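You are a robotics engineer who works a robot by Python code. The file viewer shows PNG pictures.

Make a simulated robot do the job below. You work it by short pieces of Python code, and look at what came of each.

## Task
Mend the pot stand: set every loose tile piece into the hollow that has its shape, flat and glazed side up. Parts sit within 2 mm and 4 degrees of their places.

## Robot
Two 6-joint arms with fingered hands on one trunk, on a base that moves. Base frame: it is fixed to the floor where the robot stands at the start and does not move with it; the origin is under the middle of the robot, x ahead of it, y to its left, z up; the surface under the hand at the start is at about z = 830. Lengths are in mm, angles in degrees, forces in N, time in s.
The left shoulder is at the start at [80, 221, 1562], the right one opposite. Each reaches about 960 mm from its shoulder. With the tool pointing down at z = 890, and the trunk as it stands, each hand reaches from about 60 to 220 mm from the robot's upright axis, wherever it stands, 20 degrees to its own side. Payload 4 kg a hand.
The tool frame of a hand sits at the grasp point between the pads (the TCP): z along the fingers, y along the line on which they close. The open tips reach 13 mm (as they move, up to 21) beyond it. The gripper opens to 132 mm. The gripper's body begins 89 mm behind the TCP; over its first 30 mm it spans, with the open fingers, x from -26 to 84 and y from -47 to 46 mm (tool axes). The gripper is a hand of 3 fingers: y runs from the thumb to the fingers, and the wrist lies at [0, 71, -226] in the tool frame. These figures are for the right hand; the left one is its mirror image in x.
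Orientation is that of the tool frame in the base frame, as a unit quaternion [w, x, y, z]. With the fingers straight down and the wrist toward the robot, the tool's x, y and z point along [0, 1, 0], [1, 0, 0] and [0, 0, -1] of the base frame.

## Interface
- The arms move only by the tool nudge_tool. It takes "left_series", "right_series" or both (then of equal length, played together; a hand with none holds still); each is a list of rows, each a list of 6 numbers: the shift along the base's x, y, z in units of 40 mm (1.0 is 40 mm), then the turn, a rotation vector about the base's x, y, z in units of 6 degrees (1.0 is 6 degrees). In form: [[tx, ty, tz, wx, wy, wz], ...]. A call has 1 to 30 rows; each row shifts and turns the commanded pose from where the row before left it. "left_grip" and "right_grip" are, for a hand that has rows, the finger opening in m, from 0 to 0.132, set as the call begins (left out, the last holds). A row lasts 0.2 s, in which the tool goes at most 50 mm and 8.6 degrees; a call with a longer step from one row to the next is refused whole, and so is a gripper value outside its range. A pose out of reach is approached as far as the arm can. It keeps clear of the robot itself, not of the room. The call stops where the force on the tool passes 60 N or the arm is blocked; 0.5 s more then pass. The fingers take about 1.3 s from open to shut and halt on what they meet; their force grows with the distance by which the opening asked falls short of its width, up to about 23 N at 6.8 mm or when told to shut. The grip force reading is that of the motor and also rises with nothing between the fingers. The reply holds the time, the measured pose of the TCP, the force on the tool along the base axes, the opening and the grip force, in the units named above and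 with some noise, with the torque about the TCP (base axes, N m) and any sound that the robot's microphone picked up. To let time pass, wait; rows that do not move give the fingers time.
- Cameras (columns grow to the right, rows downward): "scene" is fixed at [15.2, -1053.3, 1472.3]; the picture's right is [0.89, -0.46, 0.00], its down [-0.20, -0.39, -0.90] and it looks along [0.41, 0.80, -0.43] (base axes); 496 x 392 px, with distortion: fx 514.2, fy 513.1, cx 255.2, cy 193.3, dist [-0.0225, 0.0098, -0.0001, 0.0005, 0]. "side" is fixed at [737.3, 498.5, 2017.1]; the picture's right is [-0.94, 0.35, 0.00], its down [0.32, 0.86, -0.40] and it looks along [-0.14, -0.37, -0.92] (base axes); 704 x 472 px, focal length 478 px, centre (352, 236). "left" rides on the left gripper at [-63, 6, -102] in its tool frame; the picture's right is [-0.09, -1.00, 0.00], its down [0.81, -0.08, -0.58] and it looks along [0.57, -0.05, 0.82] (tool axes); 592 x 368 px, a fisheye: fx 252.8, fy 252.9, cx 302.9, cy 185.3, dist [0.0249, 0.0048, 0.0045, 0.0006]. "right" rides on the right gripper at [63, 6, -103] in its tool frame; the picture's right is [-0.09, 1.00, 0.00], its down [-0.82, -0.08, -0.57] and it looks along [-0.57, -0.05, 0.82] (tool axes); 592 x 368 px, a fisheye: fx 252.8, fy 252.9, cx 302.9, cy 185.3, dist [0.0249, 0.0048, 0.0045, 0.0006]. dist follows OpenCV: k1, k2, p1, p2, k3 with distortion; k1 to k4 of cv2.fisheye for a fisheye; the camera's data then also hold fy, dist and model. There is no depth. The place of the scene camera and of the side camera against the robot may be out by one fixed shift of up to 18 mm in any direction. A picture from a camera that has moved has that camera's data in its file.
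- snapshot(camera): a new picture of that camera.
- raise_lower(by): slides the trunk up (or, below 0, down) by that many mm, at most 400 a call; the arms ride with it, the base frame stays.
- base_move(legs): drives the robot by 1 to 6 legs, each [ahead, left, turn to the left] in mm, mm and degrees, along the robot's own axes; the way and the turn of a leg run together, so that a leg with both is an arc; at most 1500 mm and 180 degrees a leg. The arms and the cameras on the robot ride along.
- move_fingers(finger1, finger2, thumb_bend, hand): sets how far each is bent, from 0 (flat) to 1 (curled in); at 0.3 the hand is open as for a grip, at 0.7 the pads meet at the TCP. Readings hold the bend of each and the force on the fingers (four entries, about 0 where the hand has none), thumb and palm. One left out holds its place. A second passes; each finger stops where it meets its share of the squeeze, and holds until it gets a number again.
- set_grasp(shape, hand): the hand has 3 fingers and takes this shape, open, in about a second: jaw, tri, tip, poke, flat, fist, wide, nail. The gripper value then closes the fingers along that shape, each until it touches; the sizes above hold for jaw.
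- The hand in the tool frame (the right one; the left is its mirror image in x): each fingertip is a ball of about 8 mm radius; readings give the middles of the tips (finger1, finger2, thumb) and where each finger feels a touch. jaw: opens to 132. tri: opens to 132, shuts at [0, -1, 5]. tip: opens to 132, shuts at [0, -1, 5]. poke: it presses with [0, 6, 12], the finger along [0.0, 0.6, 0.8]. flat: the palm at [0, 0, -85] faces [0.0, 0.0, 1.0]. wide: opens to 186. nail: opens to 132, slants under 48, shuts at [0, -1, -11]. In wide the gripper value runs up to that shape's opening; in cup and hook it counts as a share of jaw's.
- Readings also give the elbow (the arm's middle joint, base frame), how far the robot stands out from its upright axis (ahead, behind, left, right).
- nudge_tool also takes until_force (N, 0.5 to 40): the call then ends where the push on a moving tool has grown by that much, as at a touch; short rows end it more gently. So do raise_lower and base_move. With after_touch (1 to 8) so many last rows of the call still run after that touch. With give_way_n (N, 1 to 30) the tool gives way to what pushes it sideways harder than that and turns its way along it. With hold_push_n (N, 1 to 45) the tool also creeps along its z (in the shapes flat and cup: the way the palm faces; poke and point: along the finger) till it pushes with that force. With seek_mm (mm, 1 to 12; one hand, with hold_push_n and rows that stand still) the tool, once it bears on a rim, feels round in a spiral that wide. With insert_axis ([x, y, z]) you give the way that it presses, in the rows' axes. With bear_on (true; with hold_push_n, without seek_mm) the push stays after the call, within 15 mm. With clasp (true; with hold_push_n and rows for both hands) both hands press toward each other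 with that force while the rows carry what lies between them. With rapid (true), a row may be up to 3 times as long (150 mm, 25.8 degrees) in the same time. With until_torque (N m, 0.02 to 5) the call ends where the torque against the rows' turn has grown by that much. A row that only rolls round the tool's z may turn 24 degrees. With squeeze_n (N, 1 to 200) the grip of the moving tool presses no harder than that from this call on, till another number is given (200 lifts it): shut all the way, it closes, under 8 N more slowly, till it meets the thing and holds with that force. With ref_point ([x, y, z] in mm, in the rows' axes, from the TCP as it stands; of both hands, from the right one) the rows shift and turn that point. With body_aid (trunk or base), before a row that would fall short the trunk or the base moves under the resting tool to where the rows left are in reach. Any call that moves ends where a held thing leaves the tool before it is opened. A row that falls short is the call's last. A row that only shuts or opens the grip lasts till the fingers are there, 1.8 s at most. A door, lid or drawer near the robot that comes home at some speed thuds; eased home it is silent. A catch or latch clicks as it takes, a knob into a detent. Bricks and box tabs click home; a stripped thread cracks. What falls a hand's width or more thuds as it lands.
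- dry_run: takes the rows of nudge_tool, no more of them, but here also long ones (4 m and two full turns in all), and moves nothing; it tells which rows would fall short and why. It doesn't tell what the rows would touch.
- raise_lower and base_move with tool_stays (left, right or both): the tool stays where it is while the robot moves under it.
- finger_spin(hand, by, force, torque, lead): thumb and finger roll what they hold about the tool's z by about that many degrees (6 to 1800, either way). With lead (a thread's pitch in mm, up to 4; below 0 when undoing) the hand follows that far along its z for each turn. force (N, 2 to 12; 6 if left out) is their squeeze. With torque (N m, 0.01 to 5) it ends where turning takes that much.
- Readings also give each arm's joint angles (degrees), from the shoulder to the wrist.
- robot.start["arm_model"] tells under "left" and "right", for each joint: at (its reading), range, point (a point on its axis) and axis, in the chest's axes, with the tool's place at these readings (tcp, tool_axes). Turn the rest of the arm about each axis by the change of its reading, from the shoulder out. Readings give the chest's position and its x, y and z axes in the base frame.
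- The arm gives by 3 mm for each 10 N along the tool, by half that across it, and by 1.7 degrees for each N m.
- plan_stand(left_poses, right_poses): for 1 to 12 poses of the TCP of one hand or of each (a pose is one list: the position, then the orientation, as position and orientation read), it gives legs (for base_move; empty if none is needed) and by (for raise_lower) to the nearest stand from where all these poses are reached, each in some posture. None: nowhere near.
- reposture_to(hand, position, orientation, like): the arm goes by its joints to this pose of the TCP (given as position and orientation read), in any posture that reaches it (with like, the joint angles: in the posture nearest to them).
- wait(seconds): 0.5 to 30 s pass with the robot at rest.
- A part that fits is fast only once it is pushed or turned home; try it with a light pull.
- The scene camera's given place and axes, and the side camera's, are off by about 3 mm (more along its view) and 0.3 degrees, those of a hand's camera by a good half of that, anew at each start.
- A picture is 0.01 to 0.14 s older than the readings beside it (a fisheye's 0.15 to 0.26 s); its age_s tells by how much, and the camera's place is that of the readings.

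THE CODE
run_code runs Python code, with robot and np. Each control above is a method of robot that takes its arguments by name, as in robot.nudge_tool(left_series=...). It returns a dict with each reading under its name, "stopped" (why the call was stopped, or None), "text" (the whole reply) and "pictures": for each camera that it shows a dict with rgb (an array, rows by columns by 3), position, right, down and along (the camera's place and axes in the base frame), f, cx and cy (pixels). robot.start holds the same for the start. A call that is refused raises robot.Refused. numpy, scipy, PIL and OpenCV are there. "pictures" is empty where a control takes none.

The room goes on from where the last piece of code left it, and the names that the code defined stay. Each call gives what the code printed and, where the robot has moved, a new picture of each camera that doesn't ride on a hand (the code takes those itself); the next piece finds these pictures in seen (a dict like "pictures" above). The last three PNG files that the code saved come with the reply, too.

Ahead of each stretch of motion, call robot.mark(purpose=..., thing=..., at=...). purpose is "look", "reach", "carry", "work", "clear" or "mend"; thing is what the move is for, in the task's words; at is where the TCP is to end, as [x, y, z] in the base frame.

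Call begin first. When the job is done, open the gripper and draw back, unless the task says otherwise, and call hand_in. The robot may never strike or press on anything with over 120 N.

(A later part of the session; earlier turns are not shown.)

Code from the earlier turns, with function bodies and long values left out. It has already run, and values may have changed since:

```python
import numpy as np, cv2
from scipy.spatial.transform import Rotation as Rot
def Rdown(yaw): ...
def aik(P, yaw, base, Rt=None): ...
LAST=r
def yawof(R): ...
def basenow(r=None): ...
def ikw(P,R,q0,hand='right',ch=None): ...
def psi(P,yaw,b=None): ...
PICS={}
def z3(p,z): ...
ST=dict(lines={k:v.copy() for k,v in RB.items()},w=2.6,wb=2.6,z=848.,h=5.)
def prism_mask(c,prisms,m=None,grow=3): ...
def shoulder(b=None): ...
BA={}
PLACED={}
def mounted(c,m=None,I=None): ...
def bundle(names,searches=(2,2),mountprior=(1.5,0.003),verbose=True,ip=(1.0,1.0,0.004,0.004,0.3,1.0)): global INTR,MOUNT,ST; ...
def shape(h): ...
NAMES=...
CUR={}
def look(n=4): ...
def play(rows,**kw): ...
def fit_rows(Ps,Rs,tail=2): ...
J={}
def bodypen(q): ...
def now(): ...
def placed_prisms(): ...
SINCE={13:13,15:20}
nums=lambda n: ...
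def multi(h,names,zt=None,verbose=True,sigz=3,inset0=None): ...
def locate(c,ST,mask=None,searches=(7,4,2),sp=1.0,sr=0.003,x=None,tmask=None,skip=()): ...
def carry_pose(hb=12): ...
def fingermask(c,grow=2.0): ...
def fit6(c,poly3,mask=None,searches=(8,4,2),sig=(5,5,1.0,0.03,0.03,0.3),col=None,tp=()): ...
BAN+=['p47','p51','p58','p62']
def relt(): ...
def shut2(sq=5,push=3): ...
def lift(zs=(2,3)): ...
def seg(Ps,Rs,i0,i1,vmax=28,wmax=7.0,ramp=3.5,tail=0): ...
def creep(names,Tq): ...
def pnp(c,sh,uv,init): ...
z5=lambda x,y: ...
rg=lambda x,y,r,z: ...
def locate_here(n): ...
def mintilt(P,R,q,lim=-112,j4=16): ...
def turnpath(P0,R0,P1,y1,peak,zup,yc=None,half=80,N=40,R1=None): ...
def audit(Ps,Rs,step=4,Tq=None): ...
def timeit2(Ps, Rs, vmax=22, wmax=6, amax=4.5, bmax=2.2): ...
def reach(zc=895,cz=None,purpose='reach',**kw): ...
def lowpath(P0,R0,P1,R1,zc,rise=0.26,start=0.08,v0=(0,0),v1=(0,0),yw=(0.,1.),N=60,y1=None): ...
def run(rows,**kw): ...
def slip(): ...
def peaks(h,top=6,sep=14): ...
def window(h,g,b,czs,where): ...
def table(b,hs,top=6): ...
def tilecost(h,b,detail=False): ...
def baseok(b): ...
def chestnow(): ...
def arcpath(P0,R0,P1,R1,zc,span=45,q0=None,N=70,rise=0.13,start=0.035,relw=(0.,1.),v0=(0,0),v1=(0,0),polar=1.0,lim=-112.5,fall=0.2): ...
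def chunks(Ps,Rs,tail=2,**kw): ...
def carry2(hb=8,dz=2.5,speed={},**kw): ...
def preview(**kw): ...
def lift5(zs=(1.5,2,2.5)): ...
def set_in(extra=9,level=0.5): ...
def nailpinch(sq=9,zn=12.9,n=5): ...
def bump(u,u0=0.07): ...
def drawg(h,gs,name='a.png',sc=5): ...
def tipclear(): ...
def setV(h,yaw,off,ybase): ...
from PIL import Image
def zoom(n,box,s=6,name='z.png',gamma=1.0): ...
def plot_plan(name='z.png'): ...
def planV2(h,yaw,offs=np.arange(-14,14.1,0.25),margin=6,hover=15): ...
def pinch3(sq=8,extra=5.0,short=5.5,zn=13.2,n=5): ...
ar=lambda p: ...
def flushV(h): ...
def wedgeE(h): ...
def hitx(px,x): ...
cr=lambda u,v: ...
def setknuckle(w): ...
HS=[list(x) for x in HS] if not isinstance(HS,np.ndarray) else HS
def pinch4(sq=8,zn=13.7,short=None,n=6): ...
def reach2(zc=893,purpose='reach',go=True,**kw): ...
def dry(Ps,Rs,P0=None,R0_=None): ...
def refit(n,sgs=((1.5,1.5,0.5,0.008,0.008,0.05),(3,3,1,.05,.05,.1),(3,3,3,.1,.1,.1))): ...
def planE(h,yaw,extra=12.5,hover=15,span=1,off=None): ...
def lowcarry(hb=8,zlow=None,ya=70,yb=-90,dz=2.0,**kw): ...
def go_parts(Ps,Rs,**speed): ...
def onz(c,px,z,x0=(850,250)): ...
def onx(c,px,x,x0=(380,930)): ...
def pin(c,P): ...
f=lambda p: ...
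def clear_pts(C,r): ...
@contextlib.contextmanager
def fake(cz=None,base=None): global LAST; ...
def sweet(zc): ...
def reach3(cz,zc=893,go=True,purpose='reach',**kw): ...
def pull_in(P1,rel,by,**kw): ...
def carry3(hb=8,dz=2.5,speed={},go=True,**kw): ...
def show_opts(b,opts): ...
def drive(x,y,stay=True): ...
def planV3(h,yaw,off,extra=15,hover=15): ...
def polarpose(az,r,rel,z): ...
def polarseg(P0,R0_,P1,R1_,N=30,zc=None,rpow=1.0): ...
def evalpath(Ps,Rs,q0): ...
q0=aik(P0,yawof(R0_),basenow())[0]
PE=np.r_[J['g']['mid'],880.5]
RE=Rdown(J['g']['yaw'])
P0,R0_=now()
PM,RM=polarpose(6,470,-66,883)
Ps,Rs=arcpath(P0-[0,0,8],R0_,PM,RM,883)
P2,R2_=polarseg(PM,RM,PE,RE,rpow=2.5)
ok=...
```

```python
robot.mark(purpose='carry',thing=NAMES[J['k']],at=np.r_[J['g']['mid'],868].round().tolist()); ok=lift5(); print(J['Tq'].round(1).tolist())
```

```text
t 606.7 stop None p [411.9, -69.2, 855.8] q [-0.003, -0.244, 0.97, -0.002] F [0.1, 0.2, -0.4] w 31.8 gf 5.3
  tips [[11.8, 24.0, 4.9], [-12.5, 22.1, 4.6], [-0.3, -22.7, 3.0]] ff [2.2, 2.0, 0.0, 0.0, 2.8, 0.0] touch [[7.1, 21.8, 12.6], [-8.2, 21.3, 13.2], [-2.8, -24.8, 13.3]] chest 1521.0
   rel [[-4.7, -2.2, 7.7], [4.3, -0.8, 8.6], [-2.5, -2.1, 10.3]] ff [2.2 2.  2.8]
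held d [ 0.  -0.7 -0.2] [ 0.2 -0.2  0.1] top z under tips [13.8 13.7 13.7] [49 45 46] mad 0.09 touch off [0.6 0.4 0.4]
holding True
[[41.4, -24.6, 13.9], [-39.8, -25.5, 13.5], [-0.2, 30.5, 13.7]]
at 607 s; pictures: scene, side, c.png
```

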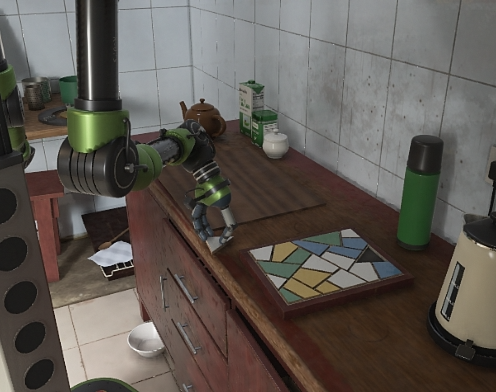

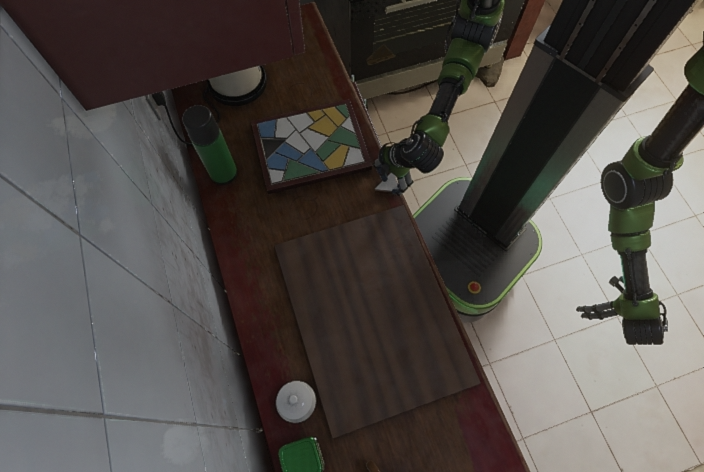

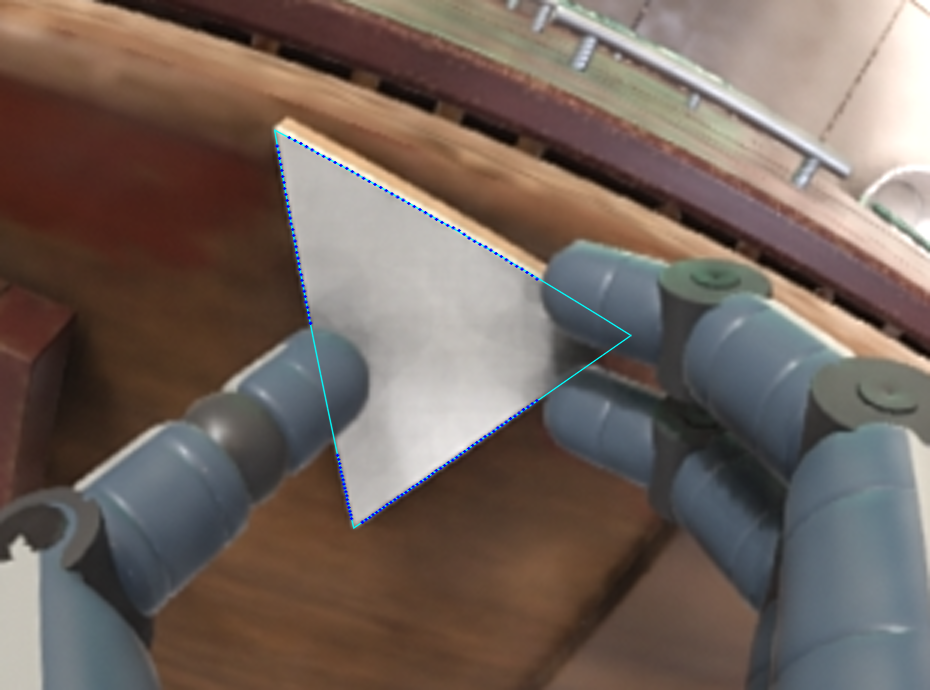

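```python
J['usetouch']=False; setknuckle(32)
P0,R0_=now(); PE,RE=carry_pose(8); PM,RM=polarpose(6,470,-66,PE[2]+2.5)
Ps,Rs=arcpath(P0,R0_,PM,RM,PE[2]+2.5,rise=0.25); P2,R2_=polarseg(PM,RM,PE,RE,rpow=2.5); Q,C=evalpath(P2,R2_,aik(PM,yawof(RM),basenow())[0]); audit(Ps,Rs,step=7,Tq=J['Tq'])
pa=chunks(Ps,Rs,tail=0); pb=chunks(P2,R2_); print([len(p) for p in pa+pb])
if J['arcok'] and C.min()>20:
    for p in pa: run(p)
    f=np.array(LAST['right_finger forces'])[[0,1,4]]
    if f.min()>0.8: go_parts(P2,R2_)
```

```text
arc rel 89->-66 tilt 3 err 0.0001 clear 36 at 0.93 body 0 Jmin [ -20.  -19.    0.   26.  -38. -106.  -74.] Jmax [ 27.  43.   0. 103.  35. -97.  61.]
  seg err 0.0000 J6min -107.7 J4min 44 clear [ 68.  61.  28.  35. 125.  73.  96.]
0 [413. -67. 858.] 118 [-20. -19.   0. 103. -38. -97. -73.] e 0.000 clear 381 low 835.0
7 [432. -58. 867.] 116 [-18. -16.   0. 102. -38. -99. -74.] e 0.000 clear 368 low 844.0
14 [524. -17. 880.] 105 [ -12.    1.    0.   89.  -38. -105.  -71.] e 0.000 clear 312 low 857.9
21 [646.  23. 883.] 85 [  -6.   25.    0.   56.  -32. -105.  -55.] e 0.000 clear 246 low 860.5
28 [694.  13. 884.] 61 [  -1.   40.    0.   31.  -22. -103.  -33.] e 0.000 clear 174 low 860.3
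35 [705. -17. 885.] 34 [   5.   42.    0.   27.   -9. -106.  -13.] e 0.000 clear 144 low 860.6
42 [714. -49. 885.] 7 [  12.   43.    0.   27.    5. -106.    7.] e 0.000 clear 124 low 861.2
49 [721. -78. 884.] -19 [  18.   41.    0.   28.   18. -104.   26.] e 0.000 clear 82 low 860.7
56 [ 725. -103.  884.] -40 [  22.   38.    0.   35.   27. -102.   42.] e 0.000 clear 42 low 860.8
63 [ 695. -124.  883.] -55 [  25.   27.    0.   54.   33. -104.   56.] e 0.000 clear 42 low 860.6
70 [ 677. -132.  883.] -60 [  27.   22.    0.   61.   35. -104.   61.] e 0.000 clear 54 low 860.5
Traceback (most recent call last):
  File "code283", line 4, in <module>
    pa=chunks(Ps,Rs,tail=0); pb=chunks(P2,R2_); print([len(p) for p in pa+pb])
                                                                       ~~^~~
TypeError: can only concatenate tuple (not "list") to tuple
at 607 s; pictures: none, as the robot has not moved
```

```python
print([len(p) for p in list(pa)+list(pb)])
if J['arcok'] and C.min()>20:
    for p in pa: run(p)
    f=np.array(LAST['right_finger forces'])[[0,1,4]]
    if f.min()>0.8: go_parts(P2,R2_)
```

```text
[18, 18, 13]
t 611.2 stop None p [700.8, -8.1, 883.5] q [0.013, 0.41, 0.912, 0.015] F [-0.2, -0.3, -1.1] w 32.2 gf 5.5
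  tips [[12.3, 21.5, 5.0], [-12.5, 22.1, 4.6], [-0.7, -24.0, 2.7]] ff [2.7, 2.2, 0.0, 0.1, 2.8, 0.0] touch [[6.8, 20.8, 13.0], [-7.2, 21.1, 12.6], [-2.1, -25.3, 12.6]] chest 1521.2
t 615.3 stop None p [675.6, -133.7, 883.0] q [0.002, 0.967, 0.255, 0.002] F [-0.9, 0.0, 0.5] w 32.3 gf 6.2
  tips [[12.3, 21.5, 5.0], [-12.5, 22.1, 4.6], [0.1, -23.3, 3.0]] ff [2.3, 2.1, 0.1, 0.0, 2.6, 0.0] touch [[7.0, 21.0, 12.6], [-6.5, 21.8, 13.2], [-1.6, -24.8, 12.6]] chest 1520.0
t 618.1 stop None p [688.6, -309.1, 880.4] q [0.0, 0.962, 0.274, -0.002] F [0.7, 0.4, -0.7] w 32.3 gf 5.7
  tips [[12.3, 21.5, 5.0], [-12.5, 22.1, 4.6], [0.1, -23.3, 3.0]] ff [2.2, 2.0, 0.0, 0.0, 2.5, 0.1] touch [[6.7, 20.3, 12.5], [-7.7, 21.2, 12.9], [-2.3, -24.9, 12.5]] chest 1518.7
   rel [[-5.6, -1.2, 7.5], [4.8, -0.9, 8.3], [-2.4, -1.6, 9.5]] ff [2.2 2.  2.5]
p238 in hand d [ 0.43 -0.18 -0.01] [-0.4  0.2 -0.2] [48 20 43] mad 0.15 ztool 13.7 | cam [ 0.1  0.9 -0.1] 135 682 mad 0.23
   need [1.9  1.81] dyaw 0.21 tilt [0.2 0.5] hb [7.8 8.4 8.4] gaps [ 1.8 -1.   3.1] tcp [ 688.4 -309.1  880.8] ff [2.2 2.  2.5]
at 618 s; pictures: scene, side, a.png
```

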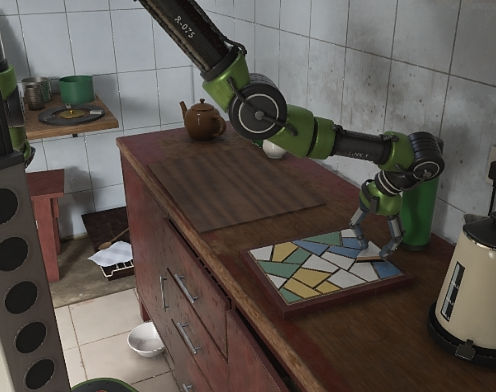

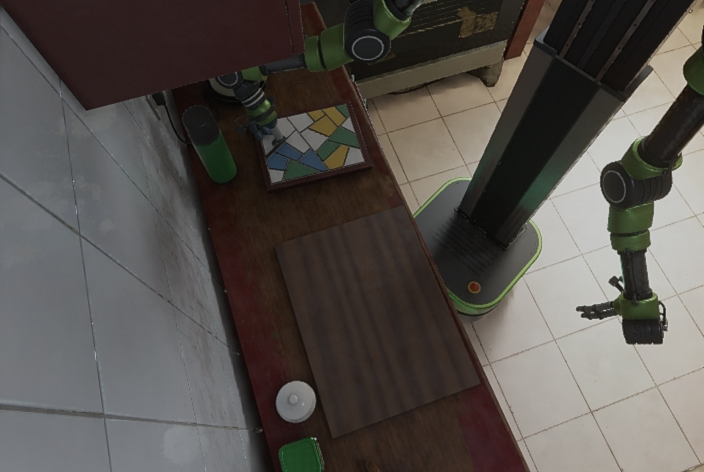

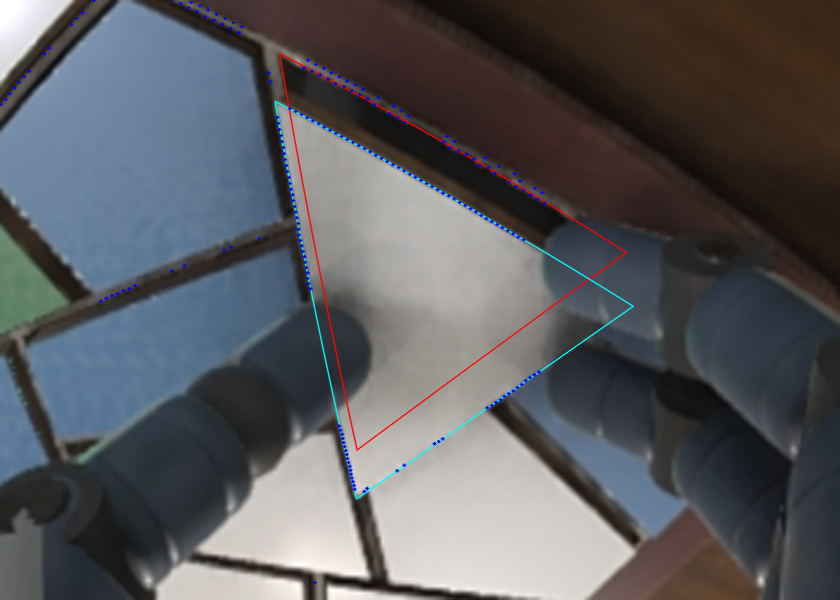

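```python
d=set_in(extra=10,level=0.6)
```

```text
p239 in hand d [ 0.03 -0.09  0.03] [-0.1  0.2  0.2] [48 45 43] mad 0.16 ztool 13.7 | cam [0.  1.2 0.3] 120 688 mad 0.24
   need [-0.18  0.29] dyaw 0.01 tilt [-0.2  0.1] hb [2.1 1.8 2.1] gaps [1.8 1.2 1.2] tcp [ 690.4 -307.8  874.6] ff [2.3 2.  2.5]
   cmd [ 1.88  1.71 -6.25  0.28 -0.1   0.21] got [ 2.04  1.29 -6.2 ]
p240 in hand d [-0.09  0.12 -0.01] [-0.2 -0.  -0.2] [49 45 43] mad 0.11 ztool 13.7 | cam [-0.7  1.1 -0.1] 131 722 mad 0.27
   need [0.02 0.44] dyaw -0.14 tilt [-0.3  0.2] hb [-2.6 -2.7 -2.3] gaps [1.7 0.9 1.4] tcp [ 690.2 -307.7  870.1] ff [2.2 3.1 2.8]
   sunk got [-0.19  0.03 -4.53]
t 623.1 stop None p [690.7, -307.4, 879.2] q [-0.003, 0.961, 0.278, 0.001] F [-0.1, 0.0, 0.0] w 38.2 gf 0.1
  tips [[11.6, 27.9, 7.0], [-10.9, 28.5, 6.5], [-0.1, -28.6, 4.4]] ff [0.0, 0.1, 0.0, 0.0, 0.1, 0.0] touch None chest 1518.7
p241 H9 free: d [-0.43 -0.31 -0.16] [-0.2 -0.   0.1] res 0.07 | flat: d [-0.37 -0.31] yaw 0.1 res 0.09 [60 56 52] | ribs 167 731 mad 0.24
at 623 s; pictures: scene, side, a.png, b.png
```

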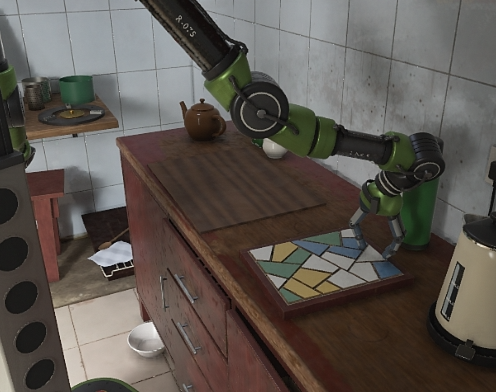

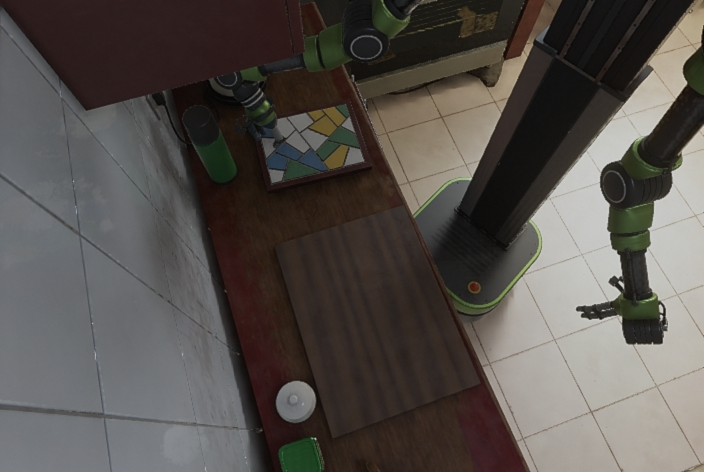

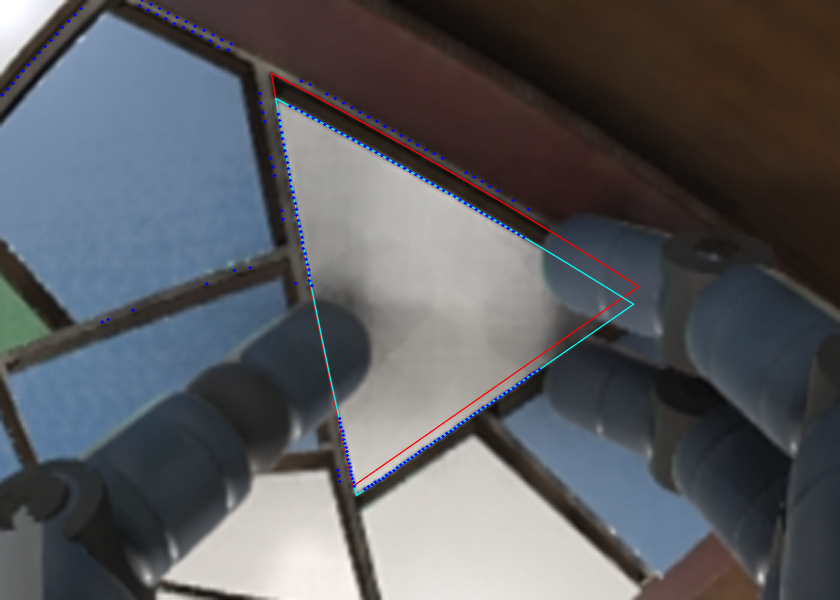

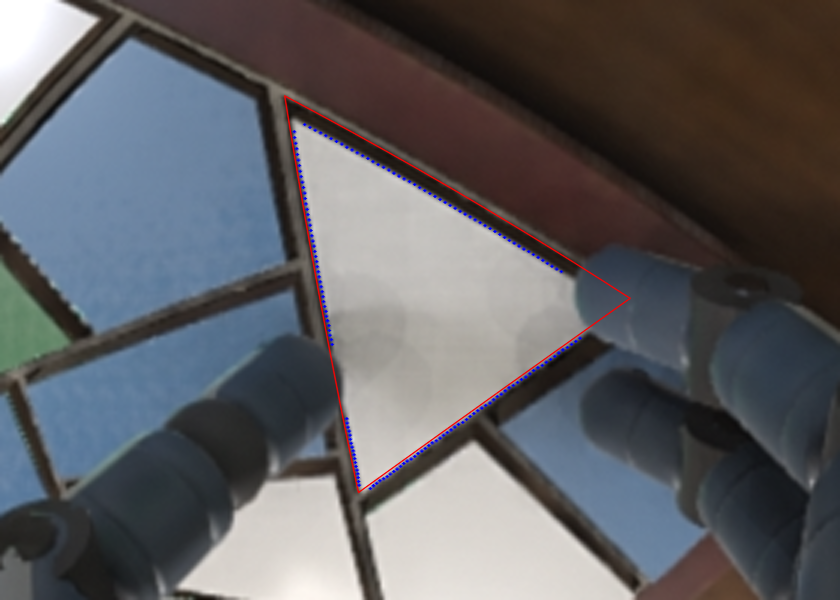

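```python
P0,R0_=now(); PM,RM=polarpose(-13,415,-92,975); print(PM.round())
S=shoulder(); p0,a0=psi(P0,yawof(R0_)); r0=np.linalg.norm(P0[:2]-S); u=np.linspace(0,1,31)
out=[polarpose(a0+(-13-a0)*a,r0+(415-r0)*a**1.5,p0+(-92-p0)*a,P0[2]+(975-P0[2])*a) for a in u]; Ps=[o[0] for o in out]; Rs=[o[1] for o in out]; Rs[0]=R0_
setknuckle(110); Q,C=evalpath(Ps,Rs,np.array(LAST['right_joint angles'])); print(Q[::5].round())
if C.min()>15 and Q[:,5].min()>-114:
    robot.mark(purpose='clear',thing='pot stand',at=PM.round().tolist())
    play(fit_rows(Ps,Rs),right_grip=0.132); n=look(); d=locate_here(n); zoom(n,(0,0,592,368),2)
```

```text
[ 614. -274.  975.]
  seg err 0.0001 J6min -110.6 J4min 45 clear [ 70.  67.  29.  48. 135.  87.  81.]
[[  45.   32.    0.   45.   25. -109.   40.]
 [  46.   28.    0.   55.   29. -110.   49.]
 [  46.   23.    0.   64.   33. -111.   59.]
 [  47.   19.    0.   73.   37. -110.   68.]
 [  47.   15.    0.   82.   39. -109.   77.]
 [  47.   11.    0.   90.   41. -108.   86.]
 [  48.    7.    0.   98.   41. -106.   94.]]
t 625.1 stop None p [614.6, -273.8, 974.8] q [0.003, 0.991, -0.134, 0.002] F [-0.3, 0.1, 0.1] w 130.8 gf 0.0
  tips [[11.5, 74.2, 5.3], [-11.9, 73.8, 4.7], [0.1, -75.2, 4.6]] ff [0.1, 0.0, 0.0, 0.0, 0.0, 0.1] touch None chest 1519.3
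cam [ 0.1  0.7 -0.6] 27 mad 0.75
at 625 s; pictures: scene, side, z.png
```

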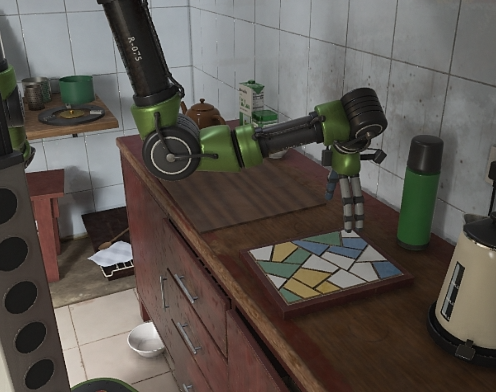

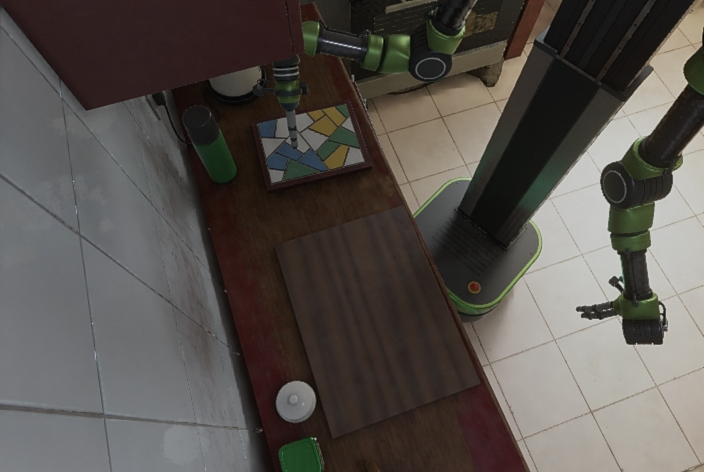

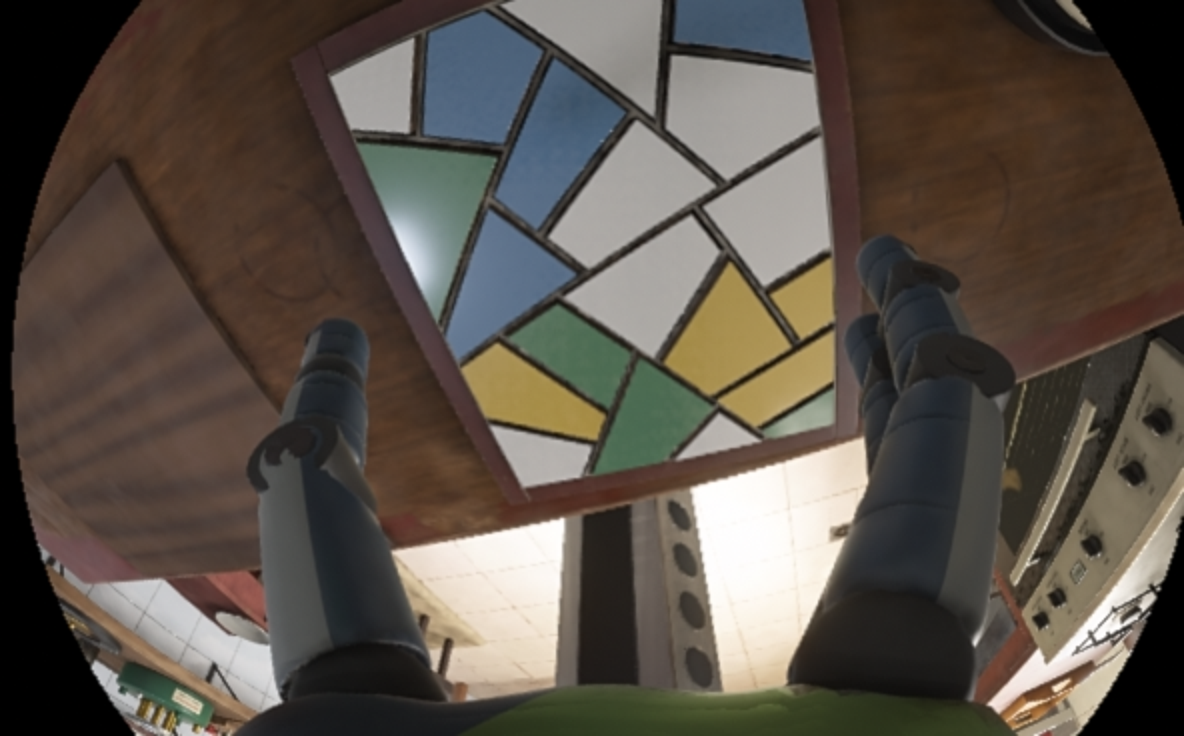

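```python
nl=CUR['pic']
if nl not in BA:
    cm=mounted(PICS[nl]); tmask=fingermask(PICS[nl],3); mask=prism_mask(cm,placed_prisms(),tmask,grow=2)
    d,xc,Mr,rr=locate(cm,ST,mask,searches=(6,3,2),tmask=tmask); BA[nl]=dict(mask=mask,x=xc,sp=0.9,sr=0.002,w=0.8); print(xc.round(3),d['ntile'])
for n in ('p238','p241',nl):
    if n not in BAN: BAN.append(n)
bundle(BAN,searches=(2,2),ip=(0.5,0.5,0.002,0.002,0.3,1.0),verbose=False)
print(len(PLACED),sorted(PLACED))
for h in sorted(PLACED): multi(h,[n for n in BAN if nums(n)>=SINCE[h]])
print('late views only')
for h in sorted(PLACED):
    ns=[n for n in BAN if nums(n)>=max(SINCE[h],208)]
    try: multi(h,ns)
    except Exception as e: print(h,'n/a',e)
```

```text
[ 0.086  0.659 -0.607  0.    -0.001  0.013] 1276
Traceback (most recent call last):
  File "code287", line 7, in <module>
    bundle(BAN,searches=(2,2),ip=(0.5,0.5,0.002,0.002,0.3,1.0),verbose=False)
    ~~~~~~^^^^^^^^^^^^^^^^^^^^^^^^^^^^^^^^^^^^^^^^^^^^^^^^^^^^^^^^^^^^^^^^^^^
  File "code41", line 38, in bundle
    x=x-np.linalg.solve((J*w[:,None]).T@J,(J*w[:,None]).T@r0)
        ~~~~~~~~~~~~~~~^^^^^^^^^^^^^^^^^^^^^^^^^^^^^^^^^^^^^^
numpy.linalg.LinAlgError: Singular matrix
at 625 s; pictures: none, as the robot has not moved
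```

```python
BAN.remove(nl)
try: bundle(BAN,searches=(2,2),ip=(0.5,0.5,0.002,0.002,0.3,1.0),verbose=False)
except Exception as e: print('bundle',e)
print(len(PLACED),sorted(PLACED),ST['z'])
for h in sorted(PLACED): multi(h,[n for n in BAN+[nl] if nums(n)>=SINCE[h]])
print('late views only')
for h in sorted(PLACED):
    ns=[n for n in BAN+[nl] if nums(n)>=max(SINCE[h],208)]
    try: multi(h,ns)
    except Exception as e: print(h,'n/a',e)
```

```text
bundle Singular matrix
20 [1, 2, 3, 4, 5, 6, 7, 8, 9, 10, 11, 12, 13, 14, 15, 16, 17, 18, 19, 20] 850.1943808906806
H1 views 29 dxy [0.92 0.19] ztop 854.07 tilt [0.4 0.2] yaw 0.2 inset 0.07 mad 0.23
H2 views 4 dxy [ 0.34 -0.39] ztop 853.84 tilt [-0.2  0. ] yaw 0.5 inset -0.10 mad 0.14
H3 views 12 dxy [ 0.33 -0.07] ztop 853.71 tilt [ 0.4 -0.5] yaw 0.7 inset 0.06 mad 0.34
H4 views 18 dxy [-0.67  0.44] ztop 853.93 tilt [ 0.1 -0.3] yaw -0.3 inset 0.03 mad 0.30
H5 views 26 dxy [0.35 0.01] ztop 854.13 tilt [-0.  -0.5] yaw -0.4 inset 0.07 mad 0.34
H6 views 18 dxy [-0.43 -0.3 ] ztop 854.21 tilt [ 0.4 -0.4] yaw 0.1 inset 0.06 mad 0.27
H7 views 8 dxy [ 0.04 -0.19] ztop 853.93 tilt [0.  0.3] yaw -0.2 inset -0.08 mad 0.27
H8 views 6 dxy [-0.06 -0.68] ztop 853.98 tilt [-0.1 -0.4] yaw 0.2 inset -0.06 mad 0.16
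H9 views 2 dxy [-0.52 -0.21] ztop 853.40 tilt [-1.2  0.1] yaw 0.3 inset 0.00 mad 0.08
H10 views 19 dxy [-0.44 -0.69] ztop 854.21 tilt [-0.2 -0.3] yaw 0.1 inset 0.03 mad 0.28
H11 views 24 dxy [-0.26 -0.14] ztop 854.07 tilt [-0.2 -0.2] yaw 0.2 inset -0.01 mad 0.27
H12 views 20 dxy [0.66 0.24] ztop 854.10 tilt [-0.3  0. ] yaw -0.1 inset 0.02 mad 0.26
H13 views 28 dxy [ 0.47 -0.07] ztop 854.10 tilt [-0.  -0.2] yaw 0.1 inset -0.03 mad 0.30
H14 views 25 dxy [0.14 0.6 ] ztop 854.48 tilt [-0.2  0.7] yaw -0.3 inset -0.07 mad 0.34
H15 views 19 dxy [-0.14  0.47] ztop 854.51 tilt [0.2 0. ] yaw -0.3 inset 0.03 mad 0.35
H16 views 10 dxy [0.01 0.53] ztop 854.49 tilt [0.4 1. ] yaw 0.2 inset 0.04 mad 0.33
H17 views 22 dxy [ 0.45 -0.52] ztop 854.27 tilt [-0.2  0.3] yaw 0.1 inset 0.09 mad 0.33
H18 views 7 dxy [-0.49 -0.67] ztop 854.52 tilt [-0.1  0.4] yaw -0.2 inset -0.07 mad 0.24
H19 views 11 dxy [0.25 1.  ] ztop 854.04 tilt [0.1 0.1] yaw -0.1 inset -0.04 mad 0.26
H20 views 16 dxy [-0.22  0.34] ztop 854.33 tilt [0.  0.1] yaw -0.6 inset 0.06 mad 0.26
late views only
H1 views 9 dxy [0.83 0.14] ztop 854.13 tilt [-0.   0.1] yaw 0.2 inset 0.12 mad 0.23
H2 views 4 dxy [ 0.34 -0.39] ztop 853.84 tilt [-0.2  0. ] yaw 0.5 inset -0.10 mad 0.14
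H3 views 9 dxy [ 0.17 -0.04] ztop 853.84 tilt [ 0.3 -0.2] yaw 0.8 inset 0.03 mad 0.31
H4 views 9 dxy [-0.83  0.48] ztop 853.81 tilt [ 0.1 -0.2] yaw -0.4 inset 0.01 mad 0.24
H5 views 9 dxy [0.1  0.17] ztop 853.91 tilt [-0.9 -0.2] yaw -0.1 inset -0.06 mad 0.24
H6 views 7 dxy [-0.46 -0.3 ] ztop 854.20 tilt [ 0.2 -0.5] yaw 0.2 inset 0.04 mad 0.28
H7 views 7 dxy [-0.01 -0.17] ztop 854.03 tilt [-0.2  0.3] yaw -0.1 inset -0.13 mad 0.29
H8 views 6 dxy [-0.06 -0.68] ztop 853.98 tilt [-0.1 -0.4] yaw 0.2 inset -0.06 mad 0.16
H9 views 2 dxy [-0.52 -0.21] ztop 853.40 tilt [-1.2  0.1] yaw 0.3 inset 0.00 mad 0.08
H10 views 8 dxy [-0.3  -0.79] ztop 853.96 tilt [-0.3 -0.3] yaw -0.1 inset -0.05 mad 0.18
H11 views 9 dxy [-0.28 -0.16] ztop 853.93 tilt [-0.2 -0.2] yaw 0.3 inset -0.02 mad 0.23
H12 views 9 dxy [0.6  0.28] ztop 854.07 tilt [-0.2  0. ] yaw -0.0 inset 0.04 mad 0.30
H13 views 9 dxy [0.45 0.07] ztop 854.26 tilt [-0.5 -0.2] yaw 0.0 inset 0.07 mad 0.34
H14 views 9 dxy [0.14 0.94] ztop 854.63 tilt [-0.3  0.2] yaw -0.2 inset -0.10 mad 0.31
H15 views 5 dxy [0.29 0.5 ] ztop 854.83 tilt [ 0.1 -0. ] yaw -0.4 inset 0.08 mad 0.39
H16 views 3 dxy [1.84 0.41] ztop 855.64 tilt [-0.3  1.2] yaw 0.6 inset -0.07 mad 0.14
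H17 views 5 dxy [ 0.16 -0.31] ztop 854.56 tilt [-1.6 -0. ] yaw -0.1 inset 0.09 mad 0.34
H18 views 7 dxy [-0.49 -0.67] ztop 854.52 tilt [-0.1  0.4] yaw -0.2 inset -0.07 mad 0.24
H19 views 8 dxy [0.23 1.04] ztop 854.13 tilt [0.  0.3] yaw -0.0 inset -0.08 mad 0.24
H20 views 9 dxy [-0.22  0.37] ztop 854.17 tilt [-0.3  0.1] yaw -0.6 inset 0.07 mad 0.24
at 625 s; pictures: none, as the robot has not moved
```

```python
P0,R0_=now(); PM,RM=polarpose(-14,290,-112,1000); print(PM.round())
Ps,Rs=polarseg(P0,R0_,PM,RM); Q,C=evalpath(Ps,Rs,np.array(LAST['right_joint angles'])); print(Q[::10].round(),bodypen(Q).max())
if bodypen(Q).max()<=0 and Q[:,5].min()>-113:
    robot.mark(purpose='clear',thing='pot stand',at=PM.round().tolist())
    play(fit_rows(Ps,Rs)); n2=look()
    cm=mounted(PICS[n2]); tmask=fingermask(PICS[n2],3); mask=prism_mask(cm,placed_prisms(),tmask,grow=2)
    d,xc,Mr,rr=locate(cm,ST,mask,searches=(6,3,2),tmask=tmask,skip=(16,)); BA[n2]=dict(mask=mask,x=xc,sp=0.9,sr=0.002,w=0.8)
    q2,x2,M2,res2=fit6(d,z3(shape(16),854.3),fingermask(PICS[n2],1),searches=(4,2),sig=(3,3,.01,1e-4,1e-4,0.1)); print('H16 flat',x2[:2].round(2),np.degrees(x2[5]).round(1),np.bincount(M2[:,0].astype(int)),'mad %.2f'%(1.48*np.median(abs(res2))))
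    multi(16,[n for n in BAN+[nl,n2] if nums(n)>=208])
    zoom(n2,(0,0,592,368),2)
ims=[]
for cam in ('scene','side'):
    a=robot.start['pictures'][cam]['rgb']; b=robot.snapshot(camera=cam)['pictures'][cam]['rgb']; ims.append(np.hstack([a,b]))
W=max(i.shape[1] for i in ims); Image.fromarray(np.vstack([np.pad(i,((0,0),(0,W-i.shape[1]),(0,0))) for i in ims])).save('cmp.png')
```

```text
[ 491. -251. 1000.]
  seg err 0.0000 J6min -105.6 J4min 97 clear [140. 157. 102. 144. 165. 134. 150.]
[[  48.    7.    0.   97.   41. -106.   94.]
 [  49.   -0.    0.  106.   41. -103.   99.]
 [  51.   -8.    0.  115.   41. -101.  104.]
 [  53.  -15.    0.  124.   40.  -99.  110.]] 0.0
t 627.4 stop None p [490.8, -250.2, 1000.3] q [0.003, 0.95, -0.313, 0.001] F [0.3, 0.1, -0.2] w 130.8 gf 0.1
  tips [[11.5, 74.2, 5.3], [-11.9, 73.8, 4.7], [0.1, -75.2, 4.6]] ff [0.0, 0.0, 0.0, 0.1, 0.1, 0.1] touch None chest 1520.9
H16 flat [0.14 0.52] 0.3 [37 46 32] mad 0.33
H16 views 4 dxy [0.07 0.57] ztop 854.24 tilt [-1.3  0.6] yaw 0.7 inset -0.22 mad 0.19
at 627 s; pictures: scene, side, z.png, cmp.png
```

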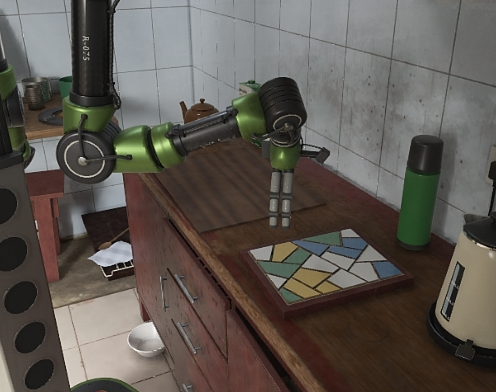

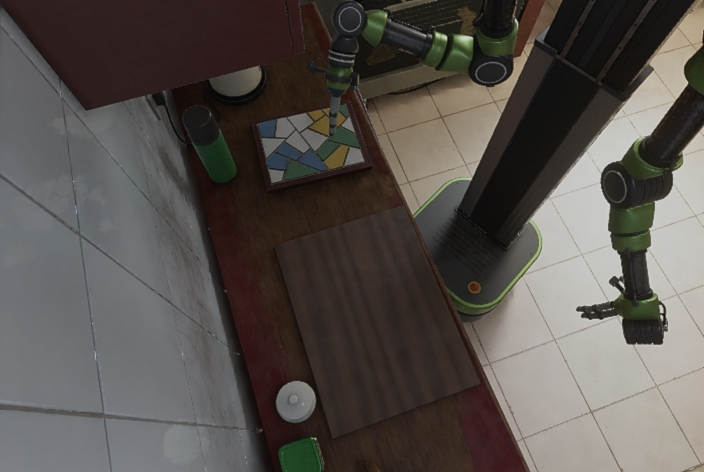

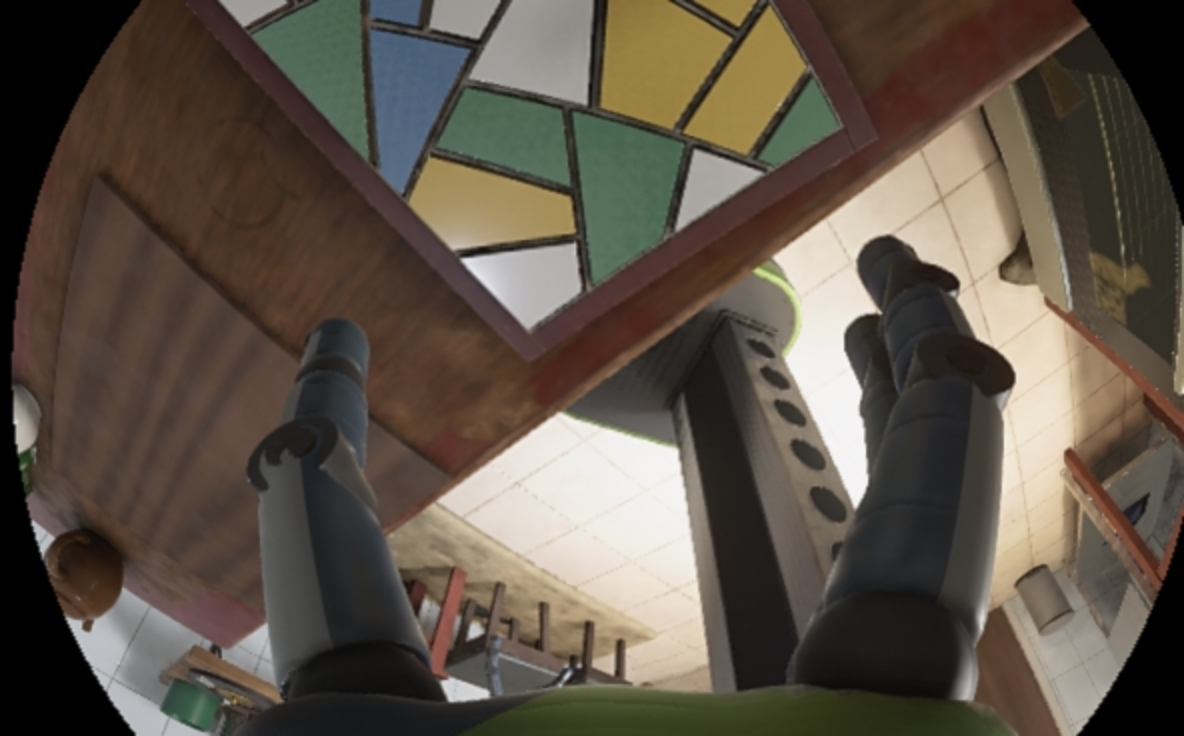

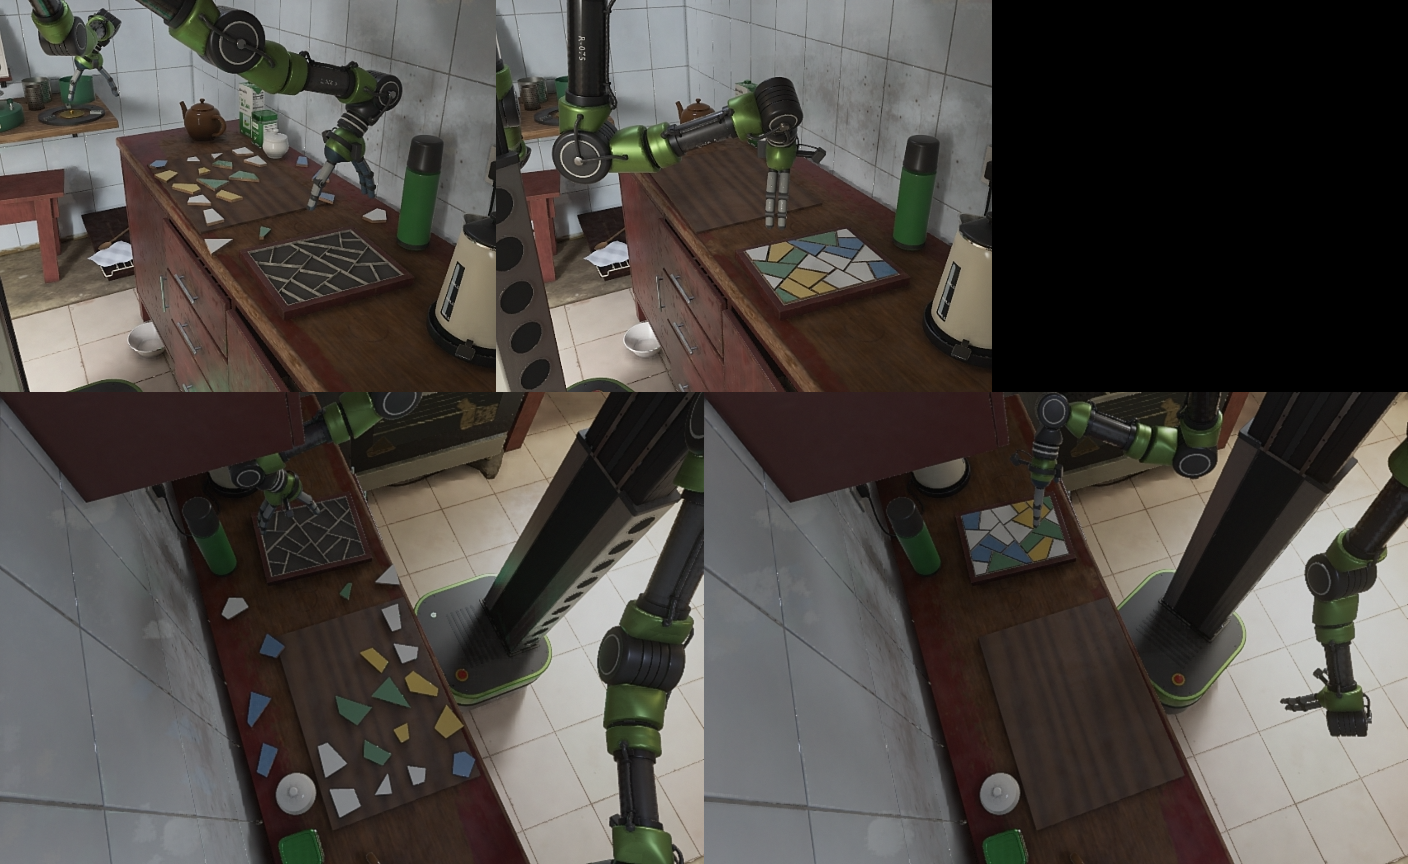

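```python
from PIL import Image
for cam in ["scene","side","right"]:
    r = robot.snapshot(camera=cam)
    p = r["pictures"][cam]
    im = Image.fromarray(np.asarray(p["rgb"]).astype(np.uint8))
    im = im.resize((im.width*2, im.height*2), Image.LANCZOS)
    im.save(f"final_{cam}.png")
print(r["text"][:1500])
```

```text
taken
at 627 s; pictures: final_scene.png, final_side.png, final_right.png
```

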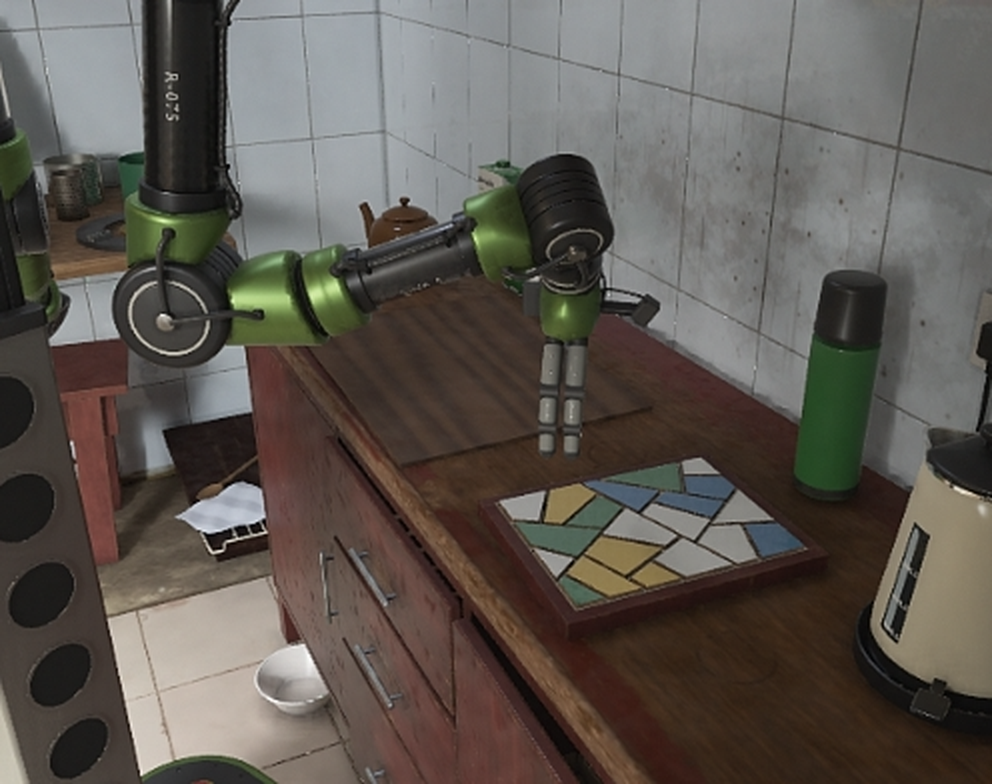

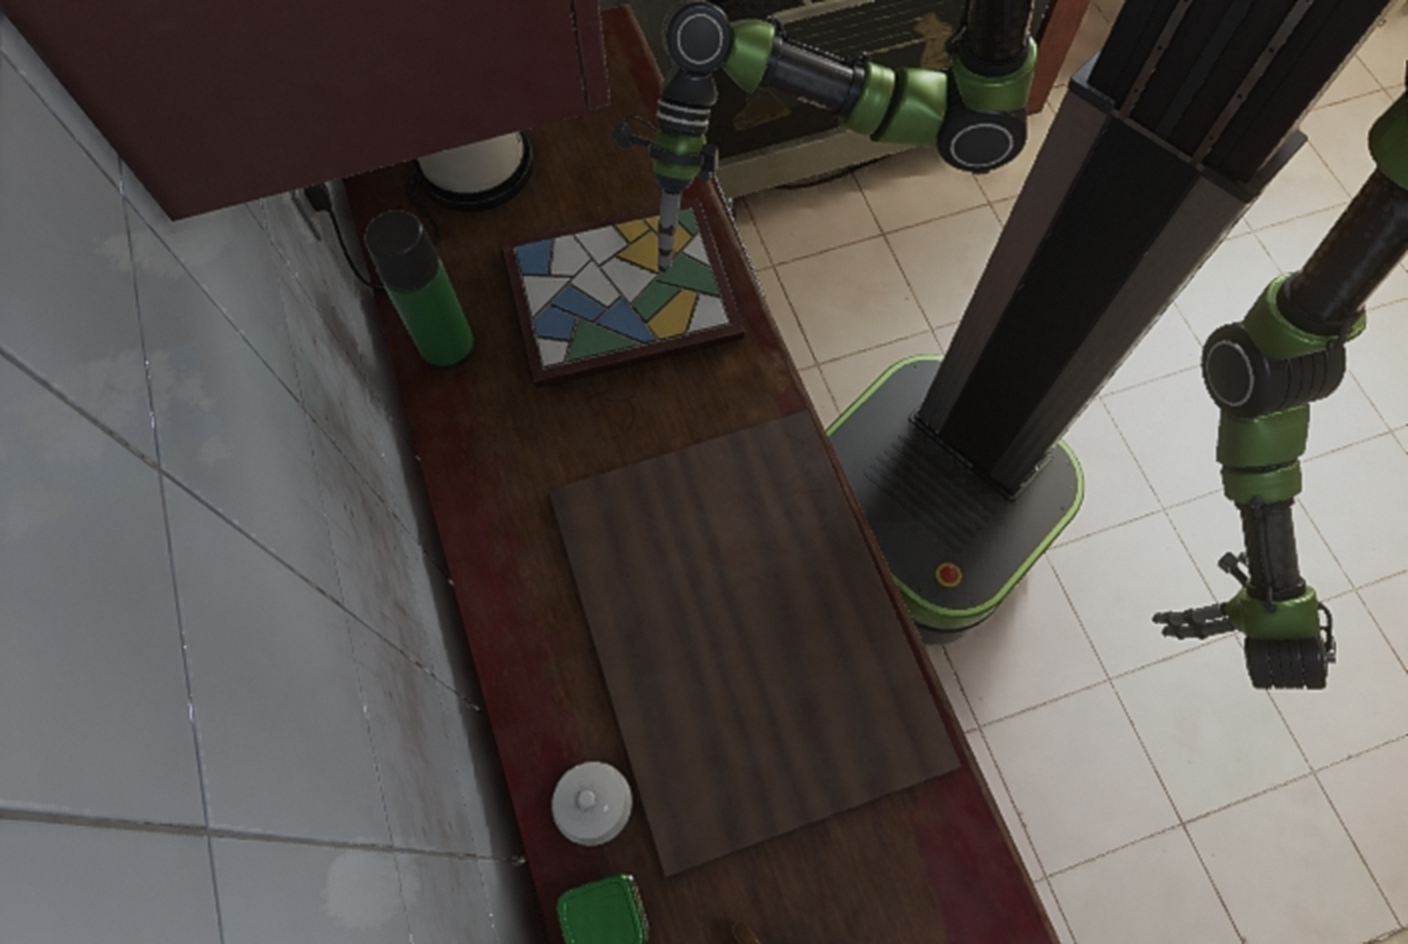

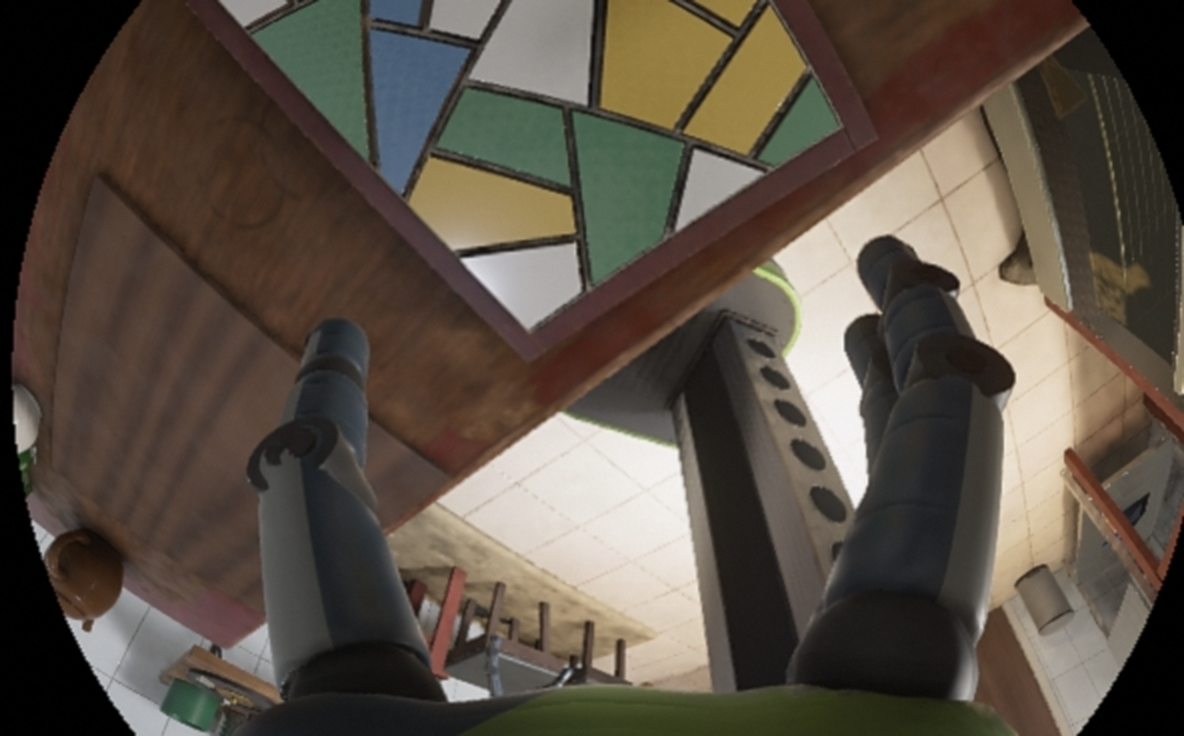

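Request:
hand_in()

```text
Handed in.
```

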